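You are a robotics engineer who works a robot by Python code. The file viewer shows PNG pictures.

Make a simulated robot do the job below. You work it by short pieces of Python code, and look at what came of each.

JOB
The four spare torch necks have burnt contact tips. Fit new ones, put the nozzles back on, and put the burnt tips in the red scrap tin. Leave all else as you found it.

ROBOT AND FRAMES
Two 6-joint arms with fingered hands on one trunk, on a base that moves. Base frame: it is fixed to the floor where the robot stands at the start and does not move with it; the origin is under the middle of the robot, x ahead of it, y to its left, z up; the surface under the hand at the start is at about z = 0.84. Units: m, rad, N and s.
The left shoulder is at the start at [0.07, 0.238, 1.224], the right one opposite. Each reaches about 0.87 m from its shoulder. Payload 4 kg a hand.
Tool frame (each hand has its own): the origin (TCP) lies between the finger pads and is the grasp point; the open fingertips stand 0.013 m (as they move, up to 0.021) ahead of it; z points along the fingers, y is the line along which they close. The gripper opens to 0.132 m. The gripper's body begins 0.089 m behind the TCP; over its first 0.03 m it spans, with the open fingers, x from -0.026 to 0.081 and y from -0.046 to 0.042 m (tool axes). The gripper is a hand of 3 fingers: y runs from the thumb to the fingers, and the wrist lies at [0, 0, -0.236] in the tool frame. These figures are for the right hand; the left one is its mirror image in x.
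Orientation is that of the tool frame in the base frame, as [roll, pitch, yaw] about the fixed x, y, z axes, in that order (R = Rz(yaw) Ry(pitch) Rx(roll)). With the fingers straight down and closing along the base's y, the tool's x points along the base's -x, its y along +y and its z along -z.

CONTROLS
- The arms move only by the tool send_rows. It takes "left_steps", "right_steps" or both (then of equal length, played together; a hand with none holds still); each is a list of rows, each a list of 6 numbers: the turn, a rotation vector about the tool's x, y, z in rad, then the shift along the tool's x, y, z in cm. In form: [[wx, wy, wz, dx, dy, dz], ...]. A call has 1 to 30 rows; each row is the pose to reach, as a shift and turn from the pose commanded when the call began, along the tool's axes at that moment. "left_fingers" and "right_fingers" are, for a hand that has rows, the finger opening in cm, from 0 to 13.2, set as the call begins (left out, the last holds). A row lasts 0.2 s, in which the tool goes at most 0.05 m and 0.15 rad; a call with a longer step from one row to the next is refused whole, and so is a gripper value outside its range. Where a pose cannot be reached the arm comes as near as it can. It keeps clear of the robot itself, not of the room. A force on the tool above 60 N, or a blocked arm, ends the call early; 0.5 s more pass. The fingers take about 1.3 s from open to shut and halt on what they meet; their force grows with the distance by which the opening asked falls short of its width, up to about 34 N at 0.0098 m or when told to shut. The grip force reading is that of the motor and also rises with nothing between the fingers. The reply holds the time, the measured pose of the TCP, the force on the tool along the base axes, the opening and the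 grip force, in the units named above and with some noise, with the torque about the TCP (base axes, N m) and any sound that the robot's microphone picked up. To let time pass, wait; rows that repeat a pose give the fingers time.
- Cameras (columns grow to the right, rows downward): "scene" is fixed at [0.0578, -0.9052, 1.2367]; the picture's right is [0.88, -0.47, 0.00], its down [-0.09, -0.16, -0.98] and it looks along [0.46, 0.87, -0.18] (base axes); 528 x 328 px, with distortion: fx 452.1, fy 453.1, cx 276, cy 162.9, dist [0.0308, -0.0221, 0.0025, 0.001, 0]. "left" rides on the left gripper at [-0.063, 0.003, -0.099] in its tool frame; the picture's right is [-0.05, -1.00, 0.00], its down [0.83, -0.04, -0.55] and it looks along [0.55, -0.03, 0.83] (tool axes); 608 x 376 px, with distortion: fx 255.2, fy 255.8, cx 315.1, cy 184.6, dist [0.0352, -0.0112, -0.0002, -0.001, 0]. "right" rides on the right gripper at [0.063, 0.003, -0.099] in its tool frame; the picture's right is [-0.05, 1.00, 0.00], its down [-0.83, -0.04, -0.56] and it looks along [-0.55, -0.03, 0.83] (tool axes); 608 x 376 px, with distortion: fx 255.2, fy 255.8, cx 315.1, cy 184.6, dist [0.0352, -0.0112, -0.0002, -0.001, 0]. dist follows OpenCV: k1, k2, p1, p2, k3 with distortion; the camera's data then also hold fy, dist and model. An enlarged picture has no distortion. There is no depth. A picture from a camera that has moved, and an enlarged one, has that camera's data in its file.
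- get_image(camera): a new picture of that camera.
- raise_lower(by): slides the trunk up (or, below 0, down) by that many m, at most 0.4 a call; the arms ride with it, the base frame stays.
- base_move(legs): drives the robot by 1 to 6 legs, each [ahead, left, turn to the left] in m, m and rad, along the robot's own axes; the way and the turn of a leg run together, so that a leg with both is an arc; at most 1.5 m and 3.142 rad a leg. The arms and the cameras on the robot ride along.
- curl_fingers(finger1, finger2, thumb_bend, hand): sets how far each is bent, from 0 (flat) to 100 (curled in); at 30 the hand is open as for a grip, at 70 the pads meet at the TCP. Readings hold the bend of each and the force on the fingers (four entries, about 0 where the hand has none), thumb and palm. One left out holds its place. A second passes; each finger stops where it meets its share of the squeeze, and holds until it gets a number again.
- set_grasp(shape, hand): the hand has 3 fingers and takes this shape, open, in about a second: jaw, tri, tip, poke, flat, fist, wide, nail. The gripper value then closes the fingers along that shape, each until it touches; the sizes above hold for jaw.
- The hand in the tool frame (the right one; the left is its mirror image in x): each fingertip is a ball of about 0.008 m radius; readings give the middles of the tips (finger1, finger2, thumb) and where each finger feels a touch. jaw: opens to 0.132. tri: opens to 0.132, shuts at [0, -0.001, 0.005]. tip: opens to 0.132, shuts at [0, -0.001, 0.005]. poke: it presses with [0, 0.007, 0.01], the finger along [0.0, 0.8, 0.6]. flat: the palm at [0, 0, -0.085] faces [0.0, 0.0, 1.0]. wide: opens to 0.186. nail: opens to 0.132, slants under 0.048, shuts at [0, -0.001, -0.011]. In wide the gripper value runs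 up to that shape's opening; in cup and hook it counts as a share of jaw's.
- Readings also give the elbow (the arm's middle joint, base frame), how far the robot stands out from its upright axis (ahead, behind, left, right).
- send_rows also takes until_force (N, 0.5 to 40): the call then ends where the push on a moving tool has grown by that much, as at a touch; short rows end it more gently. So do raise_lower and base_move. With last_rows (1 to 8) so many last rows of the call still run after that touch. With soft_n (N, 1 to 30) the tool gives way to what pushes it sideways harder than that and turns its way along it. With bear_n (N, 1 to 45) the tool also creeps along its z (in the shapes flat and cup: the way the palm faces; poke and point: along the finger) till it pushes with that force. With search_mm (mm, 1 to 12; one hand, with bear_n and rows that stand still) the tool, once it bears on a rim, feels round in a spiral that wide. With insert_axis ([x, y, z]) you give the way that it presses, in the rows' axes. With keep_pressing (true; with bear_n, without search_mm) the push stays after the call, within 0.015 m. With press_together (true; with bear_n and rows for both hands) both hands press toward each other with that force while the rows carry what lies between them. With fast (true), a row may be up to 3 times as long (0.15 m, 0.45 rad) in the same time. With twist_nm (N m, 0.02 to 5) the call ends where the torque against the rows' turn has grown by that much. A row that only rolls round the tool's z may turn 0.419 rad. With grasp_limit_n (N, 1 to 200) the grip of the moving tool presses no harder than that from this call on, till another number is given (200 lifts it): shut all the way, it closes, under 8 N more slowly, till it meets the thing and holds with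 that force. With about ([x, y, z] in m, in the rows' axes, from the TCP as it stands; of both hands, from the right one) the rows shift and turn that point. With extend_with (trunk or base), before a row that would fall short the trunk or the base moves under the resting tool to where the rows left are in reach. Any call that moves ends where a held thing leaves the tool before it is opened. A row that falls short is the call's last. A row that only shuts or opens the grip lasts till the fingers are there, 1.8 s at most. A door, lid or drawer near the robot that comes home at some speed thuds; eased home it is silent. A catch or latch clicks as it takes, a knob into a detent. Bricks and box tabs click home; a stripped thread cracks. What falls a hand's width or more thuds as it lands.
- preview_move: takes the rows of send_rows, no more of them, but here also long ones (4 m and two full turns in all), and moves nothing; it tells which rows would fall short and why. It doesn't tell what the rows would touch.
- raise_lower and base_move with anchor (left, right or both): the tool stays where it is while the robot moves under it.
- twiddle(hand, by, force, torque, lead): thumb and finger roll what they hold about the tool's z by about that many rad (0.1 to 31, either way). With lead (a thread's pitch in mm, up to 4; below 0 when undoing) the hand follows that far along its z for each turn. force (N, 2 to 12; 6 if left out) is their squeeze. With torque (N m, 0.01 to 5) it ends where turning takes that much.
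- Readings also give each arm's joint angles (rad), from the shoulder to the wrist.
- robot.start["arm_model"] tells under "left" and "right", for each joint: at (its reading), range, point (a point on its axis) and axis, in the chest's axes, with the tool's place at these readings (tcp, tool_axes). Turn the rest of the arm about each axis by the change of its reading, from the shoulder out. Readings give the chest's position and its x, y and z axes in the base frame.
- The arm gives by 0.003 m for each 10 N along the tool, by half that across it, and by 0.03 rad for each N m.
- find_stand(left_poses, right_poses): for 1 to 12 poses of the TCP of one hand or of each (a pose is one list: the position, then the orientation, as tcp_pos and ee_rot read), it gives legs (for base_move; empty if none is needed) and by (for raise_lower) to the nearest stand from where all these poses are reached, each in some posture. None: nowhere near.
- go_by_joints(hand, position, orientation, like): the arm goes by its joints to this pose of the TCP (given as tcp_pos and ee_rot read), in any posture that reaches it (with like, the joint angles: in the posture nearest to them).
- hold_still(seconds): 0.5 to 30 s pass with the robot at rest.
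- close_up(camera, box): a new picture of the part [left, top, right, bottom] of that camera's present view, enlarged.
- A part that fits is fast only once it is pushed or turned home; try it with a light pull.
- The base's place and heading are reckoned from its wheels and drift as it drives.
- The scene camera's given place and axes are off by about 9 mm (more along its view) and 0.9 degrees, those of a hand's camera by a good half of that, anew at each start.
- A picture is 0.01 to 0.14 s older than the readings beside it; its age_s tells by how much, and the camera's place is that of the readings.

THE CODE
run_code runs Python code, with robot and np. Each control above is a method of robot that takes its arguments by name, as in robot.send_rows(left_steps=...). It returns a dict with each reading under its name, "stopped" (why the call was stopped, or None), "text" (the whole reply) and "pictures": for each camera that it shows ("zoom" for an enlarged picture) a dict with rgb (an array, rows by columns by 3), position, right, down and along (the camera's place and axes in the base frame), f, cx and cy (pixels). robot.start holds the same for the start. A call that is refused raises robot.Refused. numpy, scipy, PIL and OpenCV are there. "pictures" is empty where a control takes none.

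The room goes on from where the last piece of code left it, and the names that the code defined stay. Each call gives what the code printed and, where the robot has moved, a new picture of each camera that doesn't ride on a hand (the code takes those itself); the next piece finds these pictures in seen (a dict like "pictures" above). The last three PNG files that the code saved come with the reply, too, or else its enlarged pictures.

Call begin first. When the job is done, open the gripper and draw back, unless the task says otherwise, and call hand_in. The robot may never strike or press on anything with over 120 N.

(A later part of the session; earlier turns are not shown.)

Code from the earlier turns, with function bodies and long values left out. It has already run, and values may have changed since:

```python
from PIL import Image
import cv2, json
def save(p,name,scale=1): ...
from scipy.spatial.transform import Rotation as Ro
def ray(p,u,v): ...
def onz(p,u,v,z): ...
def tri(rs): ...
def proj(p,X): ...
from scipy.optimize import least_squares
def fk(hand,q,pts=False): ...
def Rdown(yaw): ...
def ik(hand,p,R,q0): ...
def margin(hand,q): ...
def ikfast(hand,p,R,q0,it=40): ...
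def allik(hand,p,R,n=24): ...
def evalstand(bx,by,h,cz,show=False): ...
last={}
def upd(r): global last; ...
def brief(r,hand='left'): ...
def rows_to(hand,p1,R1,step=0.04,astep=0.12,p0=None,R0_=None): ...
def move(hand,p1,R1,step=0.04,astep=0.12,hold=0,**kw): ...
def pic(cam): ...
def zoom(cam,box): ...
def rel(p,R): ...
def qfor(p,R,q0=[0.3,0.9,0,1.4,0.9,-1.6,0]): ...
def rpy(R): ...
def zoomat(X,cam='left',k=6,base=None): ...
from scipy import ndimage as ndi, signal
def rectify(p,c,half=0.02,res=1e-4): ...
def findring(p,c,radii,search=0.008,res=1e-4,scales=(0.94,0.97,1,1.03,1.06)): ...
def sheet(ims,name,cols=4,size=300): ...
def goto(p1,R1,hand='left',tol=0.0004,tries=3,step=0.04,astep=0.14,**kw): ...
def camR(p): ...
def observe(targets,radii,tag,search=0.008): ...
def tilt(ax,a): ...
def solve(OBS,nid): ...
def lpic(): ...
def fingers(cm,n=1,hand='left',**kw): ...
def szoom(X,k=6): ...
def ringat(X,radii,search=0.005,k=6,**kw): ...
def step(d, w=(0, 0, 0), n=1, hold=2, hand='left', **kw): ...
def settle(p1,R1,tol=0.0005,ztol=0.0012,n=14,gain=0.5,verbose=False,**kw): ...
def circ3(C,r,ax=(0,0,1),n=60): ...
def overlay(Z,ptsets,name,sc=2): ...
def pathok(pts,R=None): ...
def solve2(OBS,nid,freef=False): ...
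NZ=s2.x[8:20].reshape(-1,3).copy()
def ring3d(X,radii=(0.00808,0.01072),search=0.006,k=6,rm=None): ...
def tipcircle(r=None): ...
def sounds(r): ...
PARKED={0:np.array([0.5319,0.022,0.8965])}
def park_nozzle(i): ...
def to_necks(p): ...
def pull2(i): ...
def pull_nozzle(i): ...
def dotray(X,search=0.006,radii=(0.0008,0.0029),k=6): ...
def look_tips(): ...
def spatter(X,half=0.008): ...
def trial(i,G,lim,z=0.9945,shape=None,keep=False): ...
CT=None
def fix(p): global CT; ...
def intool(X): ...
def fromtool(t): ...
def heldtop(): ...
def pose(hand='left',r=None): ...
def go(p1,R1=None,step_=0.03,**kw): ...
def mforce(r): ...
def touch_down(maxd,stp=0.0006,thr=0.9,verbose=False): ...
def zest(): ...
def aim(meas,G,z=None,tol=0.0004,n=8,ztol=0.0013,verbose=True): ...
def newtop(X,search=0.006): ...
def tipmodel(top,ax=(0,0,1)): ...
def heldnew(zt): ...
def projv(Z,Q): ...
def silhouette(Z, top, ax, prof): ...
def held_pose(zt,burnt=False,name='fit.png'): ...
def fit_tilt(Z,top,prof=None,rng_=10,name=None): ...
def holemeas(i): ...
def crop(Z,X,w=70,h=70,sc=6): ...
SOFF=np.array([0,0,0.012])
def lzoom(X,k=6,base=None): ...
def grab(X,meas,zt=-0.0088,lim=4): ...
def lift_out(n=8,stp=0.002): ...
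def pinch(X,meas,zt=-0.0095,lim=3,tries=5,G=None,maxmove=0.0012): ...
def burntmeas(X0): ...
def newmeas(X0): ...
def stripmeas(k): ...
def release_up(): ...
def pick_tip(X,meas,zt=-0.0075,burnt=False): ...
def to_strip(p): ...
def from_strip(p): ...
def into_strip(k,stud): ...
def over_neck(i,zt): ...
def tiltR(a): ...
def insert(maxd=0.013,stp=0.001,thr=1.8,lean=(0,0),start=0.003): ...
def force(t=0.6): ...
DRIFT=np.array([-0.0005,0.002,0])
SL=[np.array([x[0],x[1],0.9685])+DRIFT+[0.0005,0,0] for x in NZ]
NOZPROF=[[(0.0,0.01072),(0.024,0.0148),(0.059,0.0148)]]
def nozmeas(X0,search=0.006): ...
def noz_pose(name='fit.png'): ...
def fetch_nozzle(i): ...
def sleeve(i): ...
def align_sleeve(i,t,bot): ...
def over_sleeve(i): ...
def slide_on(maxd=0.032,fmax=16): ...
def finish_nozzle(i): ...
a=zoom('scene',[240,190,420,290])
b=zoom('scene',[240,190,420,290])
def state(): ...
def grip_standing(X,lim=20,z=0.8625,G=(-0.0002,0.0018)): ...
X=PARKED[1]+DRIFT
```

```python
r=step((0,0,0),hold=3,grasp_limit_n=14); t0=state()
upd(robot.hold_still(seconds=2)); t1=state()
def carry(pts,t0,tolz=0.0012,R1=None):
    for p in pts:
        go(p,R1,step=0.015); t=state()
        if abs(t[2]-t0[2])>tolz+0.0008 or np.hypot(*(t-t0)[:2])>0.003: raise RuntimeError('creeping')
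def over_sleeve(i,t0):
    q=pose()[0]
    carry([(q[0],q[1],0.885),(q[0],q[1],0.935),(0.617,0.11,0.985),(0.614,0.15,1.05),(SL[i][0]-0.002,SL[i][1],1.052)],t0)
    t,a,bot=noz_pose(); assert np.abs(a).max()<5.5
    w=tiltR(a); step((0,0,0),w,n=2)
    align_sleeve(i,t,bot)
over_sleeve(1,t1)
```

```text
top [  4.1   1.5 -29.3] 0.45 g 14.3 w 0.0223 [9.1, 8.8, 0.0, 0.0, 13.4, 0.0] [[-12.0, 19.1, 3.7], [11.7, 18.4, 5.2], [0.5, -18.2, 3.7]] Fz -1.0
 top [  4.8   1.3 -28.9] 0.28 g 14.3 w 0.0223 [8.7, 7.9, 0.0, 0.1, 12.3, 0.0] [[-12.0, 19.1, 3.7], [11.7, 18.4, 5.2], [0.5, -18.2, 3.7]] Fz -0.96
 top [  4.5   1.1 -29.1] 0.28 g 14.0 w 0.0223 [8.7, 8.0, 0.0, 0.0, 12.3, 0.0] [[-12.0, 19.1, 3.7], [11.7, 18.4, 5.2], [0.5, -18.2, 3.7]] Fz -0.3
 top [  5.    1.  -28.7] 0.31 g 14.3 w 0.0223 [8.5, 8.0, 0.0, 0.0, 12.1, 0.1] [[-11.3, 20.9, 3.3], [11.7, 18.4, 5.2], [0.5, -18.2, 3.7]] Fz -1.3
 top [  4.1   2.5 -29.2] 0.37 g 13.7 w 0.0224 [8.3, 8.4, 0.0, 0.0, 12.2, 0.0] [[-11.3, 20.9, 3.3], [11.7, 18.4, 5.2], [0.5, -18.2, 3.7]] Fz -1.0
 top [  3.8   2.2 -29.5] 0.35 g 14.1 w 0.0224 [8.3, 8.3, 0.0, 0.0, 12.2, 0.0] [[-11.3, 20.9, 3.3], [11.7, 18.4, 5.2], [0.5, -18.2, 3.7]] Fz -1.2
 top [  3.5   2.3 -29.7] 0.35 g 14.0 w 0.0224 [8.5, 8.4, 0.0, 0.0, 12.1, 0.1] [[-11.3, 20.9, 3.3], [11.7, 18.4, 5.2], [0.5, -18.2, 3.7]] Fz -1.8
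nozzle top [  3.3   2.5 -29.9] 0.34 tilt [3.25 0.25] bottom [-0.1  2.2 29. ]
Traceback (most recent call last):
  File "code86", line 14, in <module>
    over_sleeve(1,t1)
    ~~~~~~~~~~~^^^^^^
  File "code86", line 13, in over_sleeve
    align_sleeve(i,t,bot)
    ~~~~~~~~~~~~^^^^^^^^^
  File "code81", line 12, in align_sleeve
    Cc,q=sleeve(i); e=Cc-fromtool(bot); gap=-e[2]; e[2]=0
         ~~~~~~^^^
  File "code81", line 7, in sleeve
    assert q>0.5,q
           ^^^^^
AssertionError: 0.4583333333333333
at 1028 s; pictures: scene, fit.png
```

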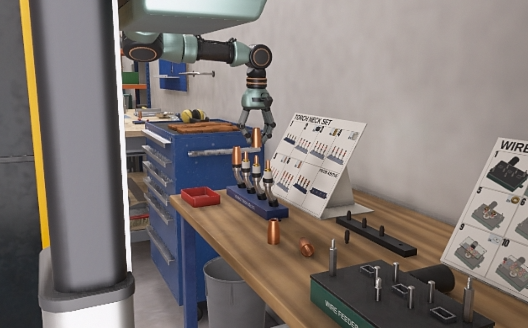

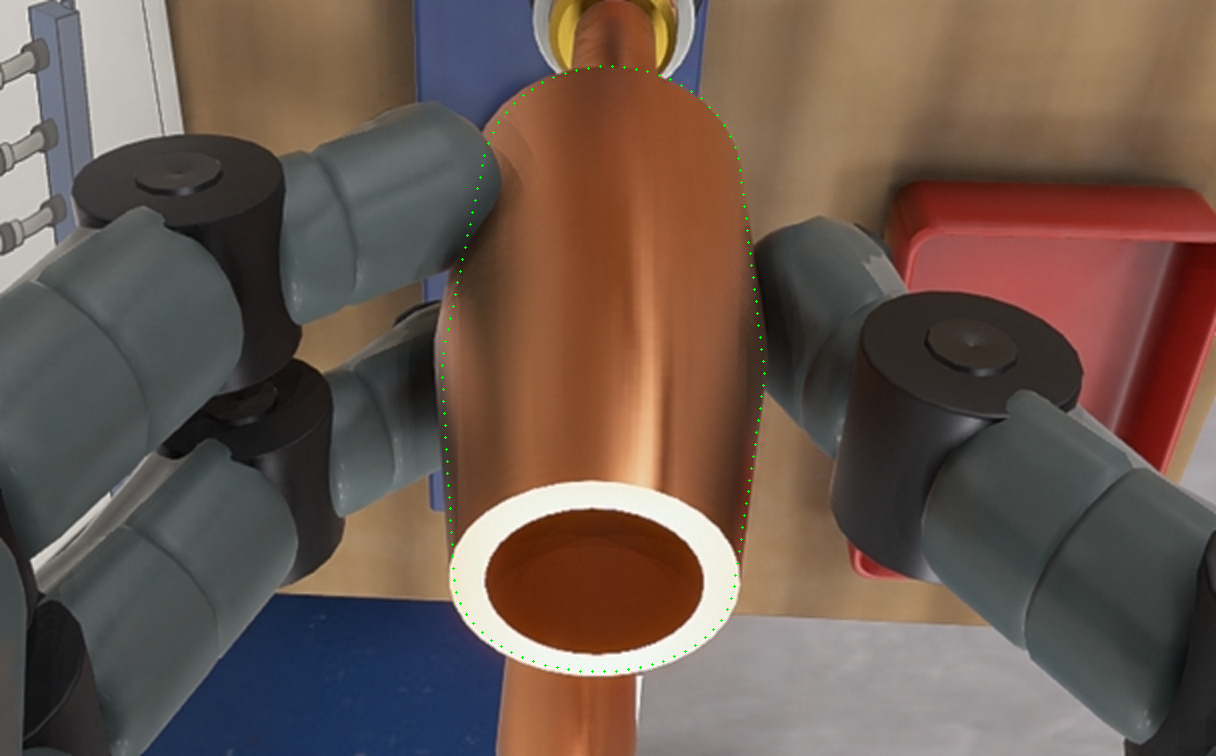

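```python
def body_fit(Z,top,ax,prof=None,rings=((0,0.00808),(0,0.01072)),iters=(14,8,5,3,3),name=None,maskf=True):
    prof=prof or NOZPROF
    im=np.asarray(Z['rgb']).astype(np.float32); g=np.sqrt(im+5); H,W=im.shape[:2]
    gx=ndi.gaussian_filter(g,(1.0,1.0,0),order=(0,1,0)); gy=ndi.gaussian_filter(g,(1.0,1.0,0),order=(1,0,0))
    sm=ndi.gaussian_filter(im,(1.5,1.5,0)); fing=((sm[...,0]<sm[...,1]*1.02)&(sm[...,2]<sm[...,1]*1.13)&(sm[...,1]<170)).astype(np.float32)
    top=np.array(top,float); ax=np.array(ax,float)/np.linalg.norm(ax); o=Z['position']
    for rad in iters:
        e1=np.cross(ax,[0.3,1,0.2]); e1/=np.linalg.norm(e1); e2=np.cross(ax,e1)
        S_=[]  # (h,r,theta)
        th=np.linspace(0,2*np.pi,60,endpoint=False)
        for h,r in rings: S_+=[(h,r,t,0) for t in th]
        pr=prof[0]; hs=np.linspace(pr[0][0]+0.003,pr[-1][0]-0.001,30)
        for h in hs:
            r=np.interp(h,[p[0] for p in pr],[p[1] for p in pr]); dr=(np.interp(h+1e-4,[p[0] for p in pr],[p[1] for p in pr])-r)/1e-4
            v=o-(top-ax*h); A,B_,Cc=v@e1,v@e2,v@ax; c=(r-dr*Cc)/np.hypot(A,B_)
            if abs(c)<1:
                for sg in (1,-1): S_.append((h,r,np.arctan2(B_,A)+sg*np.arccos(c),1))
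        h,r=pr[-1]; v=o-(top-ax*h); t0=np.arctan2(v@e2,v@e1)
        if v@ax>0: S_+=[(h,r,t0+t,2) for t in np.linspace(-1.3,1.3,30)]
        else: S_+=[(h,r,t,0) for t in th]
        S_=np.array(S_)
        def pts(x,dh=0,dt=0):
            Rr=Ro.from_rotvec(e1*x[3]+e2*x[4]).as_matrix()
            L=-np.outer(S_[:,0]+dh,ax)+S_[:,1:2]*(np.outer(np.cos(S_[:,2]+dt),e1)+np.outer(np.sin(S_[:,2]+dt),e2))
            return projv(Z,top+x[:3]+L@Rr.T)
        x0=np.zeros(5); P=pts(x0); T_=np.where((S_[:,3]==1)[:,None],pts(x0,dh=1e-3)-P,pts(x0,dt=0.01)-P); T_/=np.linalg.norm(T_,axis=1,keepdims=True); N=np.stack([T_[:,1],-T_[:,0]],1)
        s=np.arange(-rad,rad+.01,0.25); U=P[:,None,:]+N[:,None,:]*s[None,:,None]; c=[U[...,1],U[...,0]]
        E=np.sqrt(sum((ndi.map_coordinates(gx[...,k],c,order=1)*N[:,:1]+ndi.map_coordinates(gy[...,k],c,order=1)*N[:,1:])**2 for k in range(3)))
        k=(E*np.exp(-0.5*(s/(rad*0.8))**2)).argmax(1); Q=P+N*s[k][:,None]; w=(E[np.arange(len(k)),k]>0.15)*(k>0)*(k<len(s)-1)*1.0
        if maskf:
            for sg in (4,-4):
                O=Q+sg*N; w*=np.where(S_[:,3]>0,1-ndi.map_coordinates(fing,[O[:,1],O[:,0]],order=0),1)
        sol=least_squares(lambda x:((pts(x)-Q)*N).sum(1)*w,x0,loss='cauchy',f_scale=max(0.7,rad/5),x_scale=[1e-3]*3+[.02]*2)
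        top=top+sol.x[:3]; ax=Ro.from_rotvec(e1*sol.x[3]+e2*sol.x[4]).apply(ax)
    q=((np.abs(sol.fun)<1)&(w>0)).sum()/max(1,(w>0).sum())
    if name:
        vis=cv2.resize(im.astype(np.uint8),None,fx=2,fy=2,interpolation=cv2.INTER_CUBIC)
        for (u,v),ww in zip(pts(sol.x),w): cv2.circle(vis,(int(round(2*u+.5)),int(round(2*v+.5))),1,(0,255,0) if ww else (255,0,0),-1)
        Image.fromarray(vis).save(name)
    return top,ax,q
def noz_pose(name='fit.png'):
    lpic(); C3,C,q,vis=ring3d(fromtool([0,0.002,-0.033])); t=intool(C); 
    Z=lzoom(fromtool([0,0.002,-0.010]),k=2.2); top=fromtool(t); bot=fromtool([0.0005,0.0018,t[2]+0.059])
    top,ax,q=body_fit(Z,top,top-bot,name=name)
    t=intool(top); bot=intool(top-ax*0.059); v=t-bot; a=np.degrees(np.arctan2(v[:2],-v[2]))
    print(' nozzle top',(t*1000).round(1),round(q,2),'tilt',a.round(1),'bottom',(bot*1000).round(1),'g',last['left_grip_force']); return t,a,bot
t,a_,bot=noz_pose()
print((fromtool(t)-fromtool(bot))/0.059)
save(szoom(pose()[0]+SOFF-[0,0,0.03]),'z0.png',2)
```

```text
nozzle top [  1.3   2.4 -31.8] 0.83 tilt [ 2.4 -0.1] bottom [-1.1  2.5 27.2] g 13.9
[-0.0069 -0.017   0.9998]
at 1028 s; pictures: fit.png, z0.png
```

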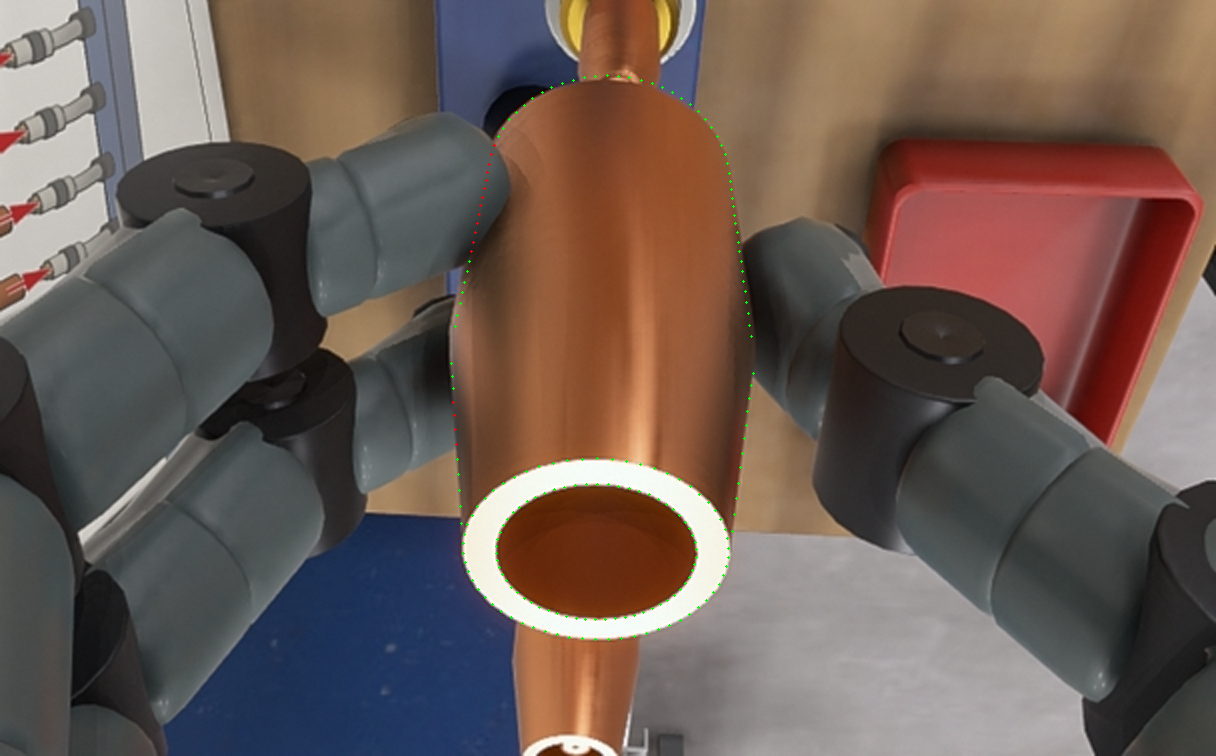

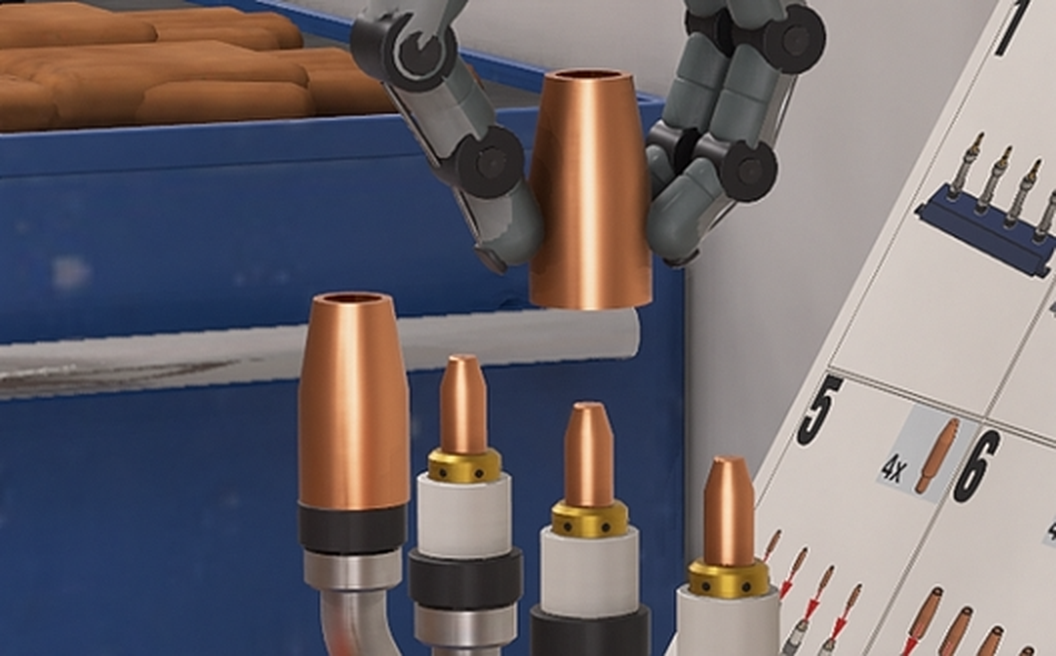

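```python
def upright(t,bot):
    lpic(); v=fromtool(t)-fromtool(bot); v/=np.linalg.norm(v); w=np.cross(v,[0,0,1])
    if np.linalg.norm(w)>0.006: step((0,0,0),w,n=2)
upright(t,bot)
ims=[]
for rr_,dz in [([0.01233],0),([0.00804],0.008),([0.00955],0.0065)]:
    C,rr,q,vis=ringat(SL[1]+[0,0,dz],rr_,search=0.004,scales=(0.99,1,1.01)); print(C,rr*1000,q); ims.append(vis)
sheet(ims,'s.png',3,440); print(SL[1])
```

```text
[0.6135 0.3002 0.9685] [12.2021] 0.55
[0.6136 0.2995 0.9765] [8.0668] 0.75
[0.6136 0.2994 0.975 ] [9.5415] 0.5833333333333334
[0.6145 0.3003 0.9685]
at 1030 s; pictures: scene, s.png
```

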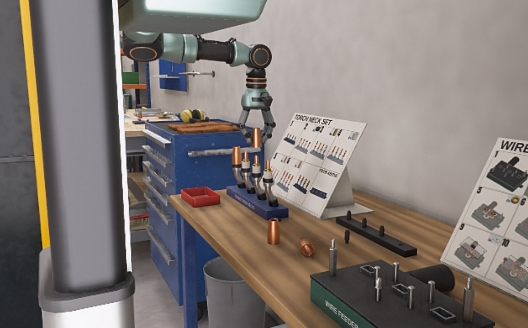

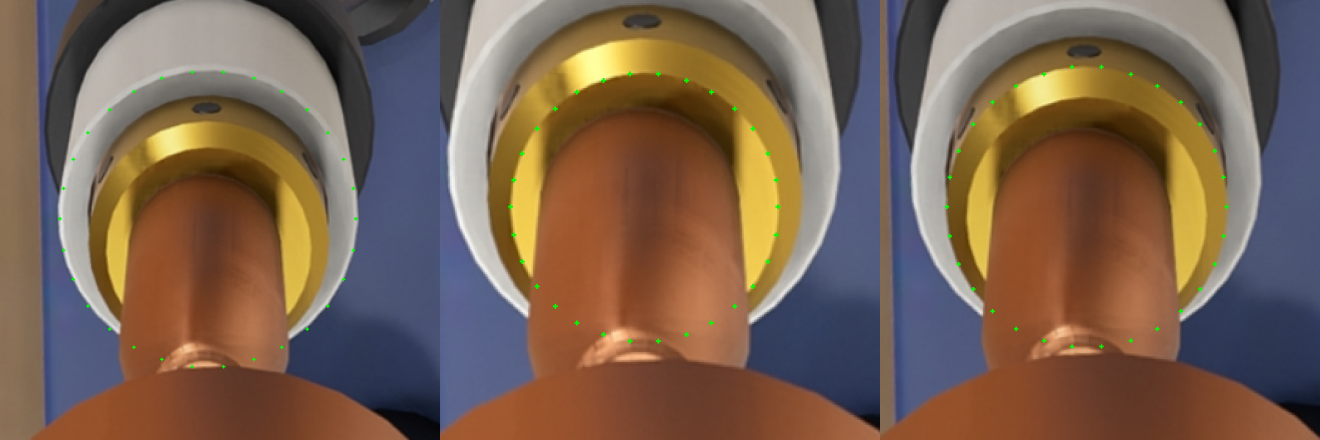

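```python
def sleeve(i):
    X=SL[i]+[0,0,0.008]
    for s_ in (0.004,0.0025,0.005):
        Z=lzoom(X); C,rr,q,vis=findring(Z,X,[0.00804],s_,scales=(0.99,1,1.01))
        if q>0.55: break
    assert q>0.5,q
    SL[i][:2]=0.5*SL[i][:2]+0.5*C[:2]
    C3=Z['position']+(C-Z['position'])*0.00804/rr[0]
    return (C+C3)/2-[0,0,0.008],q
t,a_,bot=noz_pose(None)
align_sleeve(1,t,bot)
```

```text
nozzle top [  1.4   2.4 -31.7] 0.86 tilt [ 2.3 -0.1] bottom [-1.   2.5 27.2] g 14.3
aligned 1 [-0.1  0.1  0. ] q 0.77 gap 0.057 [0.614  0.2996 0.9684] axis [-0.0043  0.0011  1.    ]
[]
at 1033 s; pictures: scene, z0.png
```

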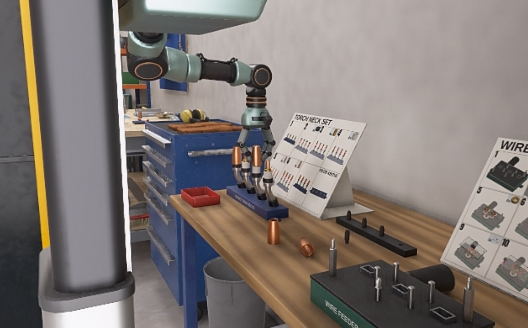

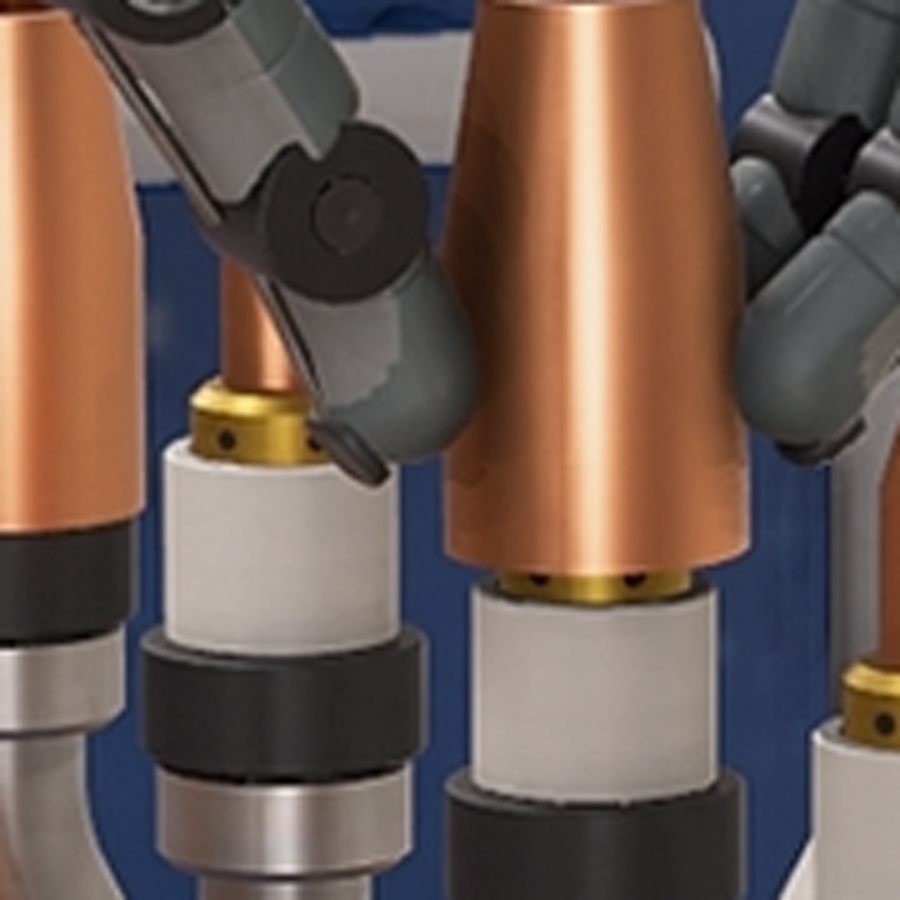

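```python
def slide_on(maxd=0.036,fmax=17):
    F0=force(1.0)[0]; d=0; log=[]; lat=np.zeros(3); clicked=False; kw={}; after=0
    while d<maxd:
        stp=0.0015 if d<0.018 else 0.001
        kw=dict(grasp_limit_n=30) if d>0.011 else {}
        r=step(lat+[0,0,-stp],hold=4,**kw); d+=stp; F=mforce(r)-F0; s=sounds(r); log.append('%.1f:%s%s'%(d*1000,F.round(1),s or ''))
        lat=np.array([F[0],F[1],0])*0.00015 if np.hypot(*F[:2])>1 else np.zeros(3)
        if any('click' in x or 'snap' in x for x in s): clicked=True
        after+=clicked
        if d<0.011 and F[2]>4: print('early contact'); break
        if F[2]>fmax or r['stopped'] or (after>3 and F[2]>12): break
    print(' '.join(log)); return d,F,clicked
d,F,ck=slide_on()
Z=szoom(SL[1]+SOFF); Image.fromarray(crop(Z,SL[1]+SOFF+[0,0,0.005],90,90,5)).save('z0.png')
if ck: finish_nozzle(1)
```

```text
1.5:[0.4 0.1 0.1] 3.0:[-0.1 -0.1  0.1] 4.5:[0.3 0.1 0.2] 6.0:[ 0.2 -0.3  0.2] 7.5:[ 0.1 -0.1  0.3] 9.0:[0.2 0.2 0.1] 10.5:[-0.2 -0.4  0.4] 12.0:[0.5 0.1 0.4] 13.5:[ 0.1 -0.1  0.3] 15.0:[-0.8  1.2  1.4] 16.5:[-0.4  0.4  3.1] 18.0:[-0.3 -0.1  4.3] 19.0:[-0.3 -0.7  5.2] 20.0:[-0.4 -0.8  4.9] 21.0:[-0.2  0.1  6.3] 22.0:[-0.   0.4  7.2] 23.0:[-1.4  0.1  7.6] 24.0:[-0.6  0.8  9.1] 25.0:[ 0.2  0.  10.2] 26.0:[-0.3  0.7 10.9] 27.0:[ 0.4  0.7 12.4] 28.0:[ 0.8  0.5 10.1] 29.0:[ 1.   0.8 10.5]['heard: snap'] 30.0:[-0.  -0.4 10. ] 31.0:[ 0.3  1.1 13. ] 32.0:[-0.3  1.9 15.4]
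held True 10.1 10.4 8.1 7.1 4.1 2.6 0.7 -1.5 -2.2 -6.9 -4.2 -0.5 2.2 4.5 4.6 6.4 8.3 10.6 10.6 12.7 11.1 8.9 9.1 7.1 6.8 4.5 1.3
seated top [0.6155 0.2986 1.0071] 1.0 was [0.6145 0.2983 1.0082]
at 1091 s; pictures: scene, z0.png
```

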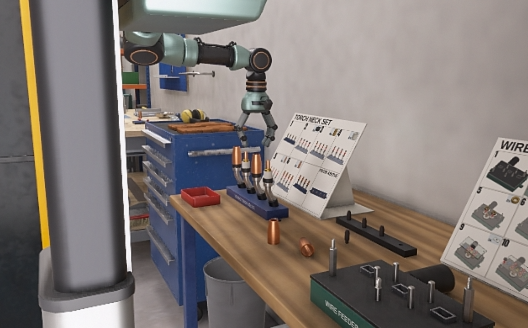

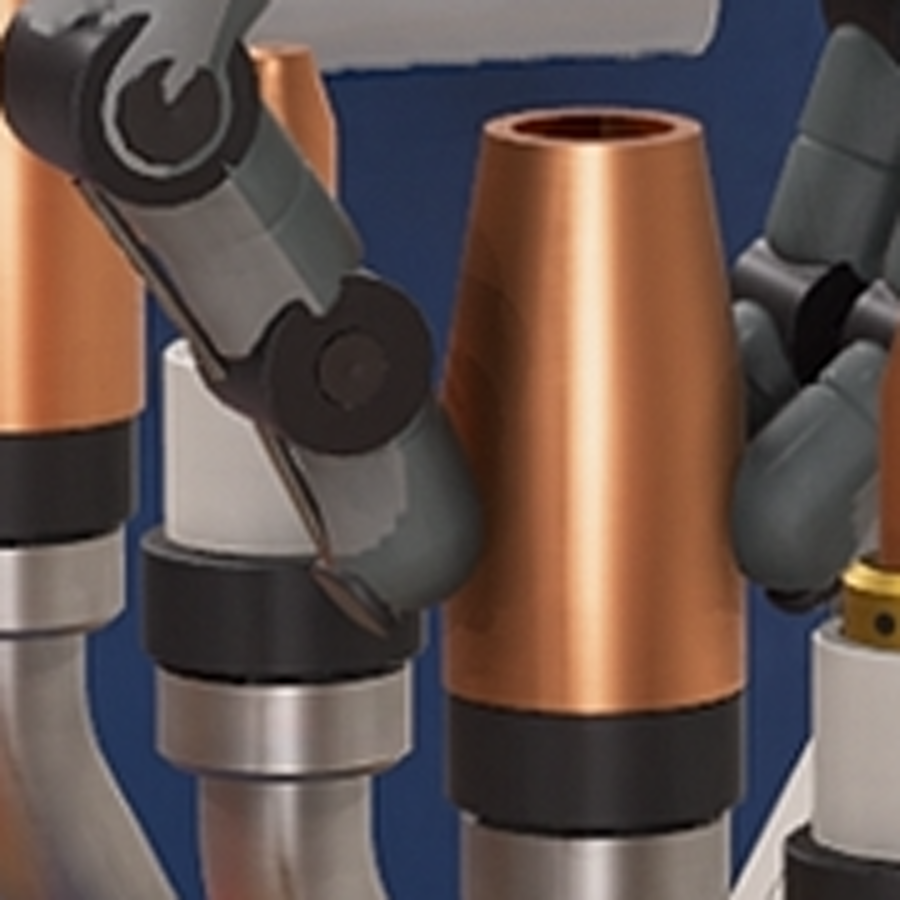

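```python
def state():
    t,a,bot=noz_pose(None); return t
def from_necks():
    q=pose()[0]; go((q[0],q[1],1.05)); go((0.614,0.15,1.047)); go((0.615,0.11,0.98))
def over_sleeve(i,t0):
    q=pose()[0]
    carry([(q[0],q[1],0.885),(q[0],q[1],0.935),(0.617,0.11,0.985),(0.614,0.15,1.055),(SL[i][0]-0.002,SL[i][1],1.055)],t0)
    t,a,bot=noz_pose(); assert np.abs(a).max()<6
    upright(t,bot)
    align_sleeve(i,t,bot)
from_necks()
X=PARKED[0]+DRIFT; X[2]=0.896
grip_standing(X,lim=12)
step((0,0,0.004),n=2); state(); upd(robot.hold_still(seconds=2)); t0=state()
over_sleeve(0,t0)
```

```text
aim 1 in tool [ -0.1   1.7 -33.9] tcp [0.5306 0.021  0.8617] z 0.8615
 nozzle top [  0.2   1.5 -34.1] 0.91 tilt [-1.2  1.1] bottom [ 1.4  0.4 24.9] g 8.1
 nozzle top [ -0.3   1.7 -34.1] 0.89 tilt [-1.7  1.2] bottom [ 1.5  0.5 24.9] g 8.6
 nozzle top [ -0.3   1.7 -34.1] 0.9 tilt [-1.7  1.2] bottom [ 1.5  0.5 24.9] g 8.3
 nozzle top [ -0.    1.5 -34.1] 0.87 tilt [-1.4  1.1] bottom [ 1.4  0.4 24.9] g 12.0
 nozzle top [  0.2   1.3 -34.1] 0.88 tilt [-1.1  0.9] bottom [ 1.4  0.4 24.8] g 11.9
 nozzle top [  0.2   1.3 -34.1] 0.9 tilt [-1.1  0.9] bottom [ 1.4  0.3 24.8] g 12.2
 nozzle top [  0.2   1.3 -34.1] 0.9 tilt [-1.   0.9] bottom [ 1.3  0.4 24.8] g 12.3
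 nozzle top [  0.3   1.3 -34.1] 0.87 tilt [-1.1  0.8] bottom [ 1.4  0.4 24.9] g 11.6
 nozzle top [  0.3   1.3 -34.1] 0.88 tilt [-1.   0.8] bottom [ 1.4  0.4 24.9] g 11.6
aligned 5 [-0.1  0.1  0. ] q 0.73 gap 0.0626 [0.6134 0.219  0.9686] axis [-0.0055 -0.0008  1.    ]
[]
at 1120 s; pictures: scene, fit.png, z0.png
```

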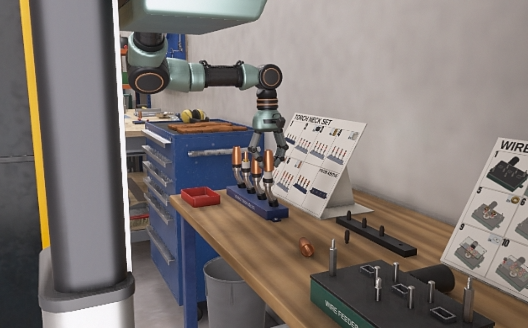

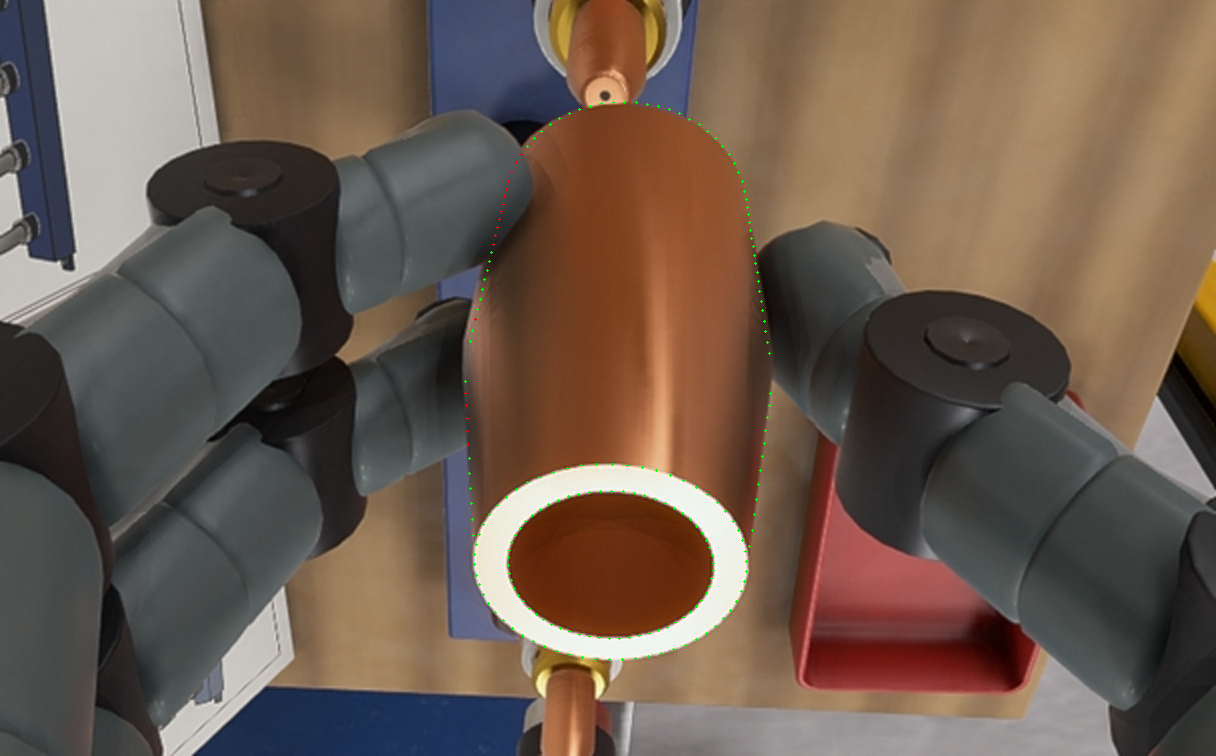

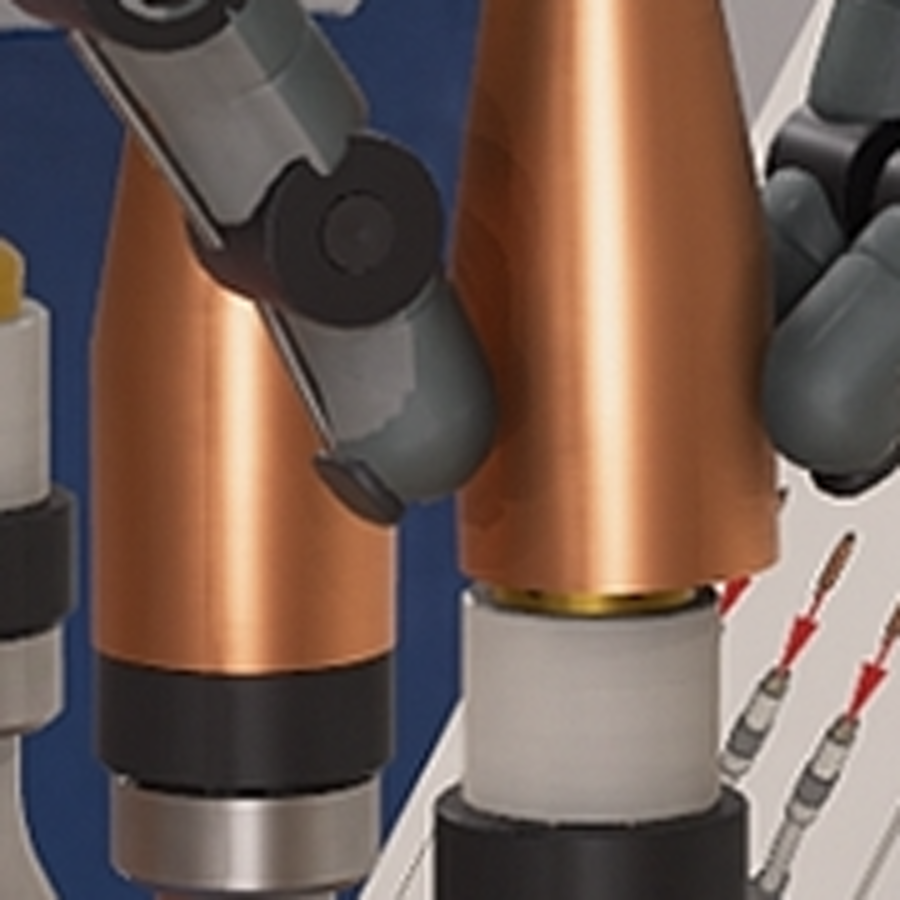

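```python
t,a_,bot=noz_pose(None); print(fromtool(bot),SL[0])
save(lzoom(fromtool([0,0.002,0.035]),k=4),'b.png',2)
step((0,0,0.045),n=6); t,a_,bot=noz_pose(None)
Cc,q=sleeve(0); print(Cc,q,(Cc-fromtool(bot))*1000)
Z=szoom(SL[0]+SOFF+[0,0,0.03]); save(Z,'z0.png',2)
```

```text
nozzle top [ -0.5  -0.1 -34.7] 0.9 tilt [ 0.7 -0.7] bottom [-1.2  0.7 24.3] g 12.4
[0.6154 0.2144 0.9715] [0.6131 0.2192 0.9685]
 nozzle top [  0.4  -0.3 -33.9] 0.89 tilt [-0.8 -0.5] bottom [ 1.2  0.2 25.1] g 12.7
[0.6146 0.2182 0.9686] 0.6333333333333333 [ -1.4773   1.0515 -46.3241]
at 1122 s; pictures: scene, b.png, z0.png
```

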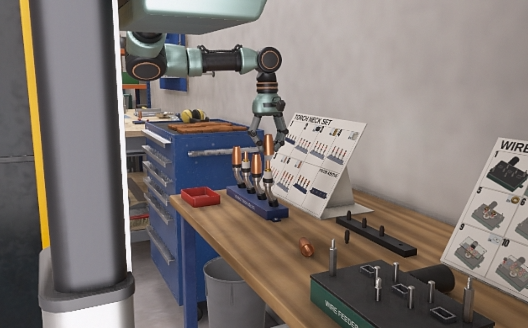

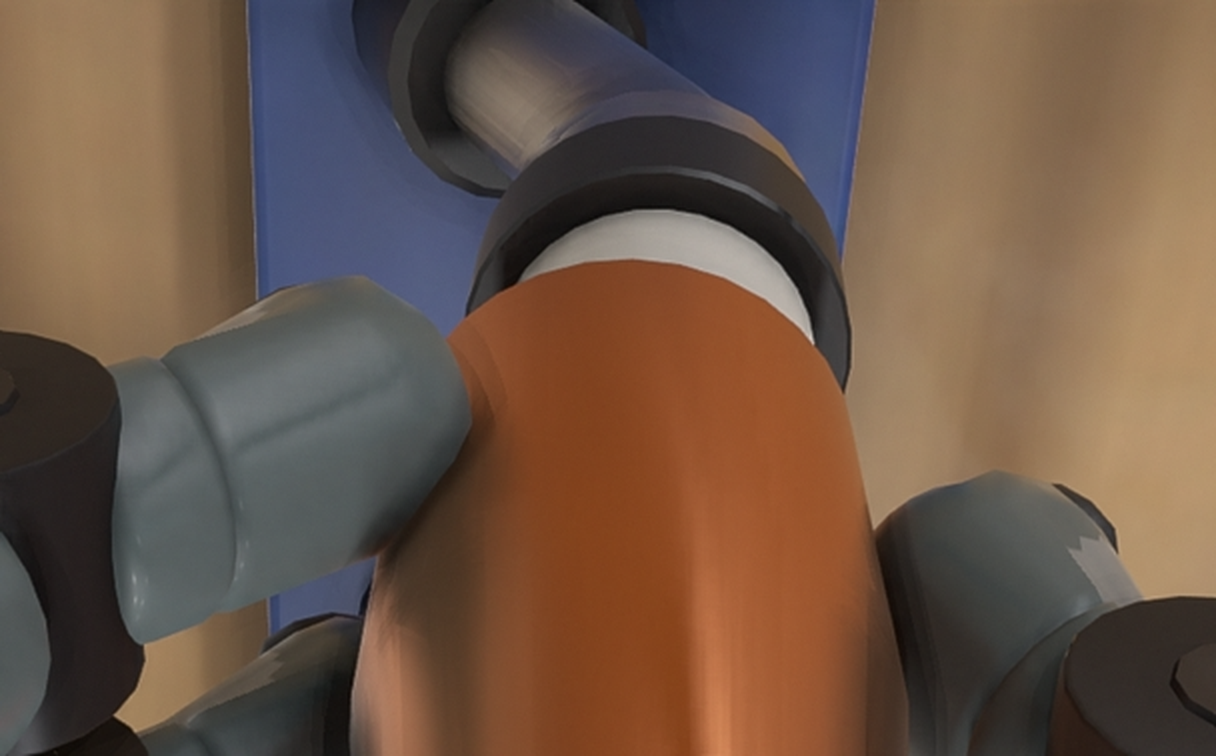

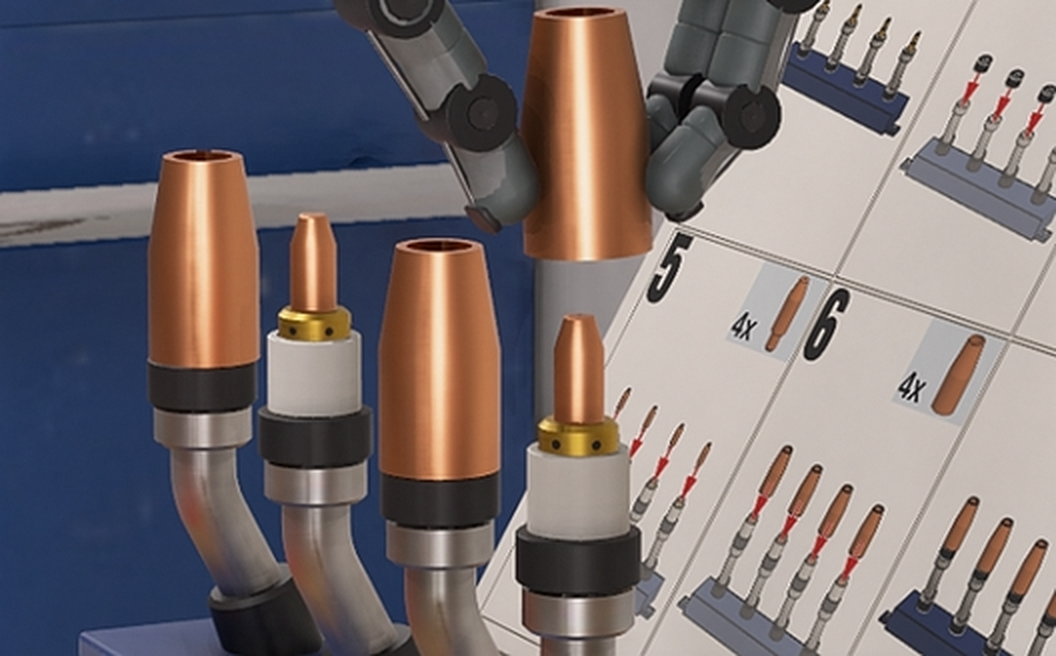

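```python
def align_sleeve(i,t,bot):
    for k in range(7):
        Cc,q=sleeve(i); e=Cc-fromtool(bot); gap=-e[2]; e[2]=0
        if np.hypot(*e[:2])<0.00035: break
        step(e*0.8,hold=1)
    print('aligned',k,(e*1000).round(1),'q',round(q,2),'gap',round(gap,4),Cc,'axis',(fromtool(t)-fromtool(bot))/0.059)
    r=step((0,0,-(gap-0.009)),n=20); print(sounds(r))
    t2,a2,bot2=noz_pose(None); e=-(CT[1]@(bot2-bot)); e[2]=0; print('shift in fingers',(e*1000).round(1),'bottom',fromtool(bot2))
    r=step(e+[0,0,-0.006],n=5,until_force=3); print(sounds(r)); noz_pose(None)
    Z=szoom(SL[i]+SOFF); Image.fromarray(crop(Z,SL[i]+SOFF+[0,0,0.015],90,90,5)).save('z0.png')
    save(lzoom(fromtool([0,0.002,0.035]),k=4),'b.png',1.5)
upright(t,bot); t,a_,bot=noz_pose(None)
align_sleeve(0,t,bot)
```

```text
nozzle top [  0.3  -0.2 -33.9] 0.86 tilt [-0.9 -0.4] bottom [ 1.2  0.2 25.1] g 11.9
aligned 1 [ 0.2 -0.1  0. ] q 0.68 gap 0.046 [0.6141 0.2187 0.9686] axis [0.0008 0.0028 1.    ]
[]
 nozzle top [  0.2   1.2 -34.2] 0.86 tilt [-0.6  0.6] bottom [ 0.8  0.6 24.8] g 11.9
shift in fingers [-0.4  0.4  0. ] bottom [0.6126 0.2177 0.9774]
[]
 nozzle top [  0.3   1.3 -34. ] 0.91 tilt [-0.9  0.7] bottom [ 1.3  0.5 24.9] g 12.0
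at 1130 s; pictures: scene, z0.png, b.png
```

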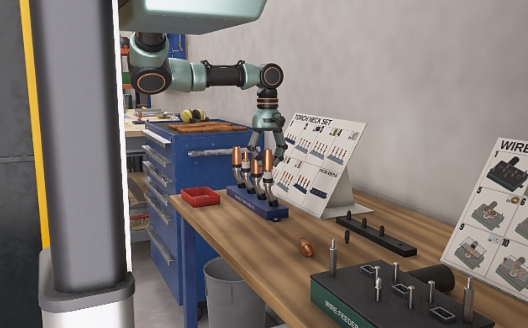

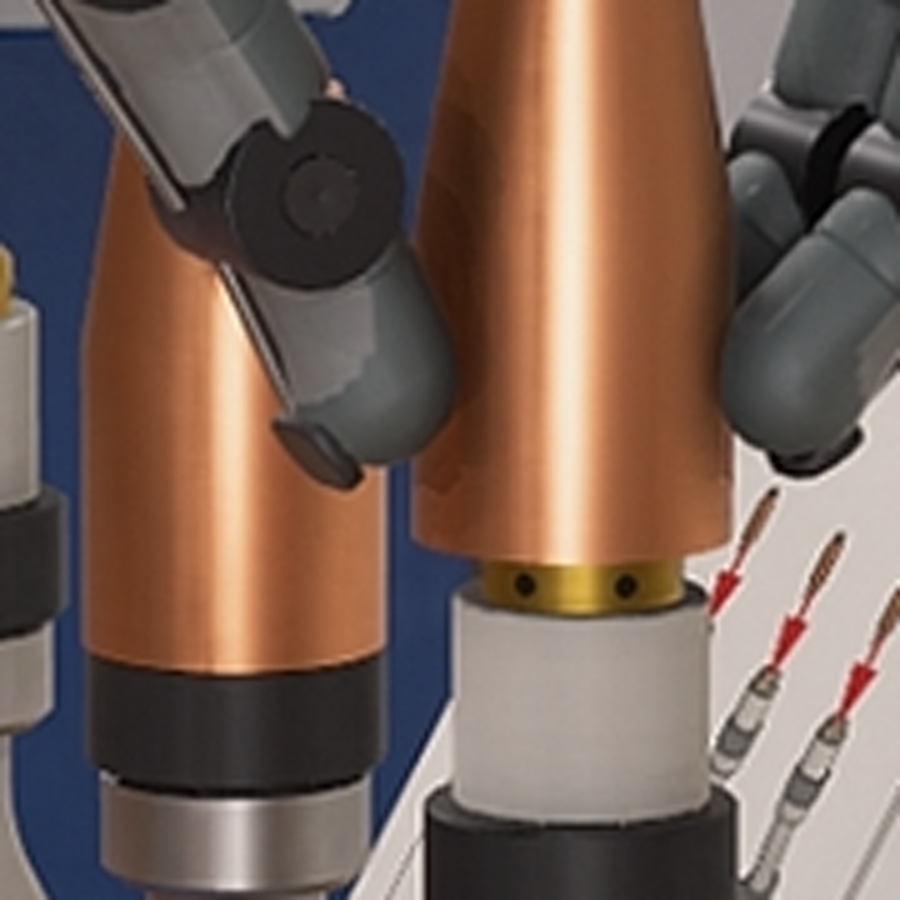

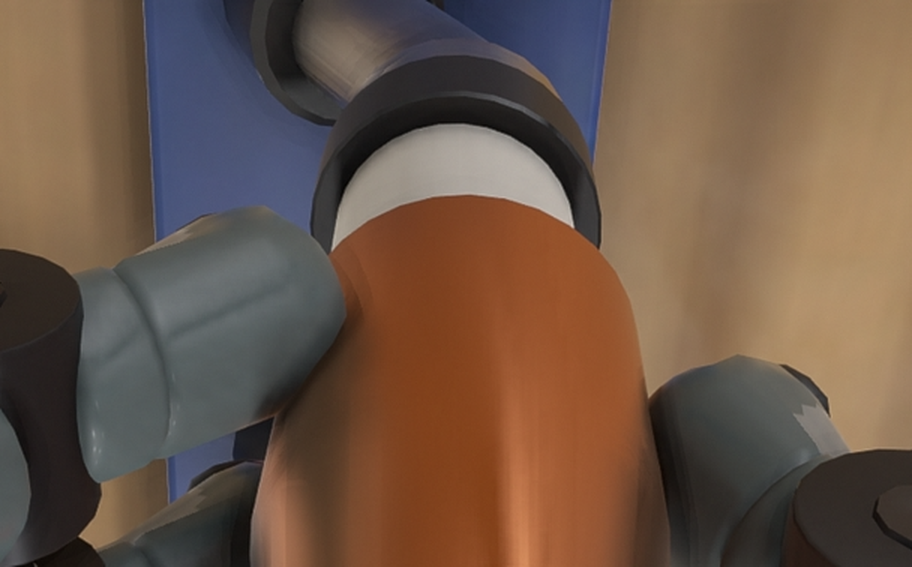

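```python
step((0.0011,0,0),hold=2)
d,F,ck=slide_on(0.038)
Z=szoom(SL[0]+SOFF); Image.fromarray(crop(Z,SL[0]+SOFF+[0,0,0.005],90,90,5)).save('z0.png')
if ck: finish_nozzle(0)
```

```text
1.5:[-0.1 -0.4 -0.1] 3.0:[-0.  -0.4 -0.3] 4.5:[-0.2 -0.5 -0.3] 6.0:[-0.  -0.3 -0.2] 7.5:[-0.  -0.5 -0.1] 9.0:[-0.1 -0.5 -0. ] 10.5:[-0.2 -0.3 -0.3] 12.0:[ 0.2 -0.3 -0.4] 13.5:[ 0.1 -0.3  0. ] 15.0:[-0.2 -0.2 -0.2] 16.5:[-0.6  1.6  0.3] 18.0:[0.1 1.8 2.2] 19.0:[-0.4  1.7  4.3] 20.0:[1.2 1.2 3.5] 21.0:[0.6 1.1 4.5] 22.0:[1.3 0.2 5.8] 23.0:[ 1.2 -0.6  5. ] 24.0:[ 1.  -0.5  7.8] 25.0:[ 0.5 -0.1  8.7] 26.0:[-1.3 -0.5 10.1] 27.0:[-0.9 -1.  10.7] 28.0:[-1.5  0.1 12.6] 29.0:[-0.7  0.9 10.2] 30.0:[-0.4  0.4 10. ]['heard: snap'] 31.0:[-1.8  1.  12.8] 32.0:[-0.6  2.2 13.8] 33.0:[-0.6  1.  15.6]
held True 10.8 11.1 7.1 6.4 4.5 1.9 0.0 0.1 -2.4 -5.5 -4.9 -3.0 -1.6 0.6 4.0 4.2 6.1 8.4 10.4 12.6 12.3 8.9 6.6 6.2 4.6 2.1
seated top [0.6144 0.2198 1.0081] 0.9875 was [0.613  0.2188 1.0082]
at 1189 s; pictures: scene, z0.png
```

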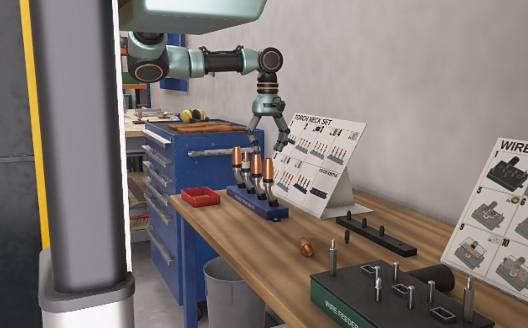

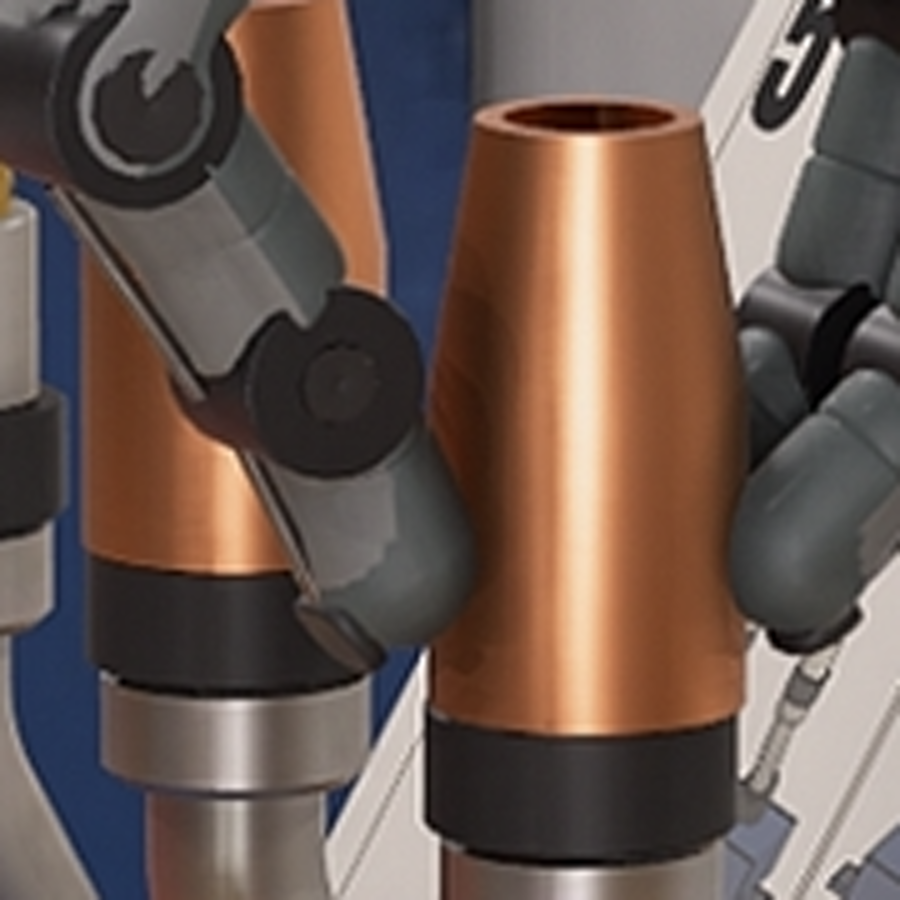

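```python
from_necks()
go((0.585,-0.04,0.925))
B=lpic(); save(B,'b.png',2)
Z=lzoom((0.58,-0.06,0.852),k=2.5); save(Z,'z.png',2)
```

```text
at 1195 s; pictures: scene, b.png, z.png
```

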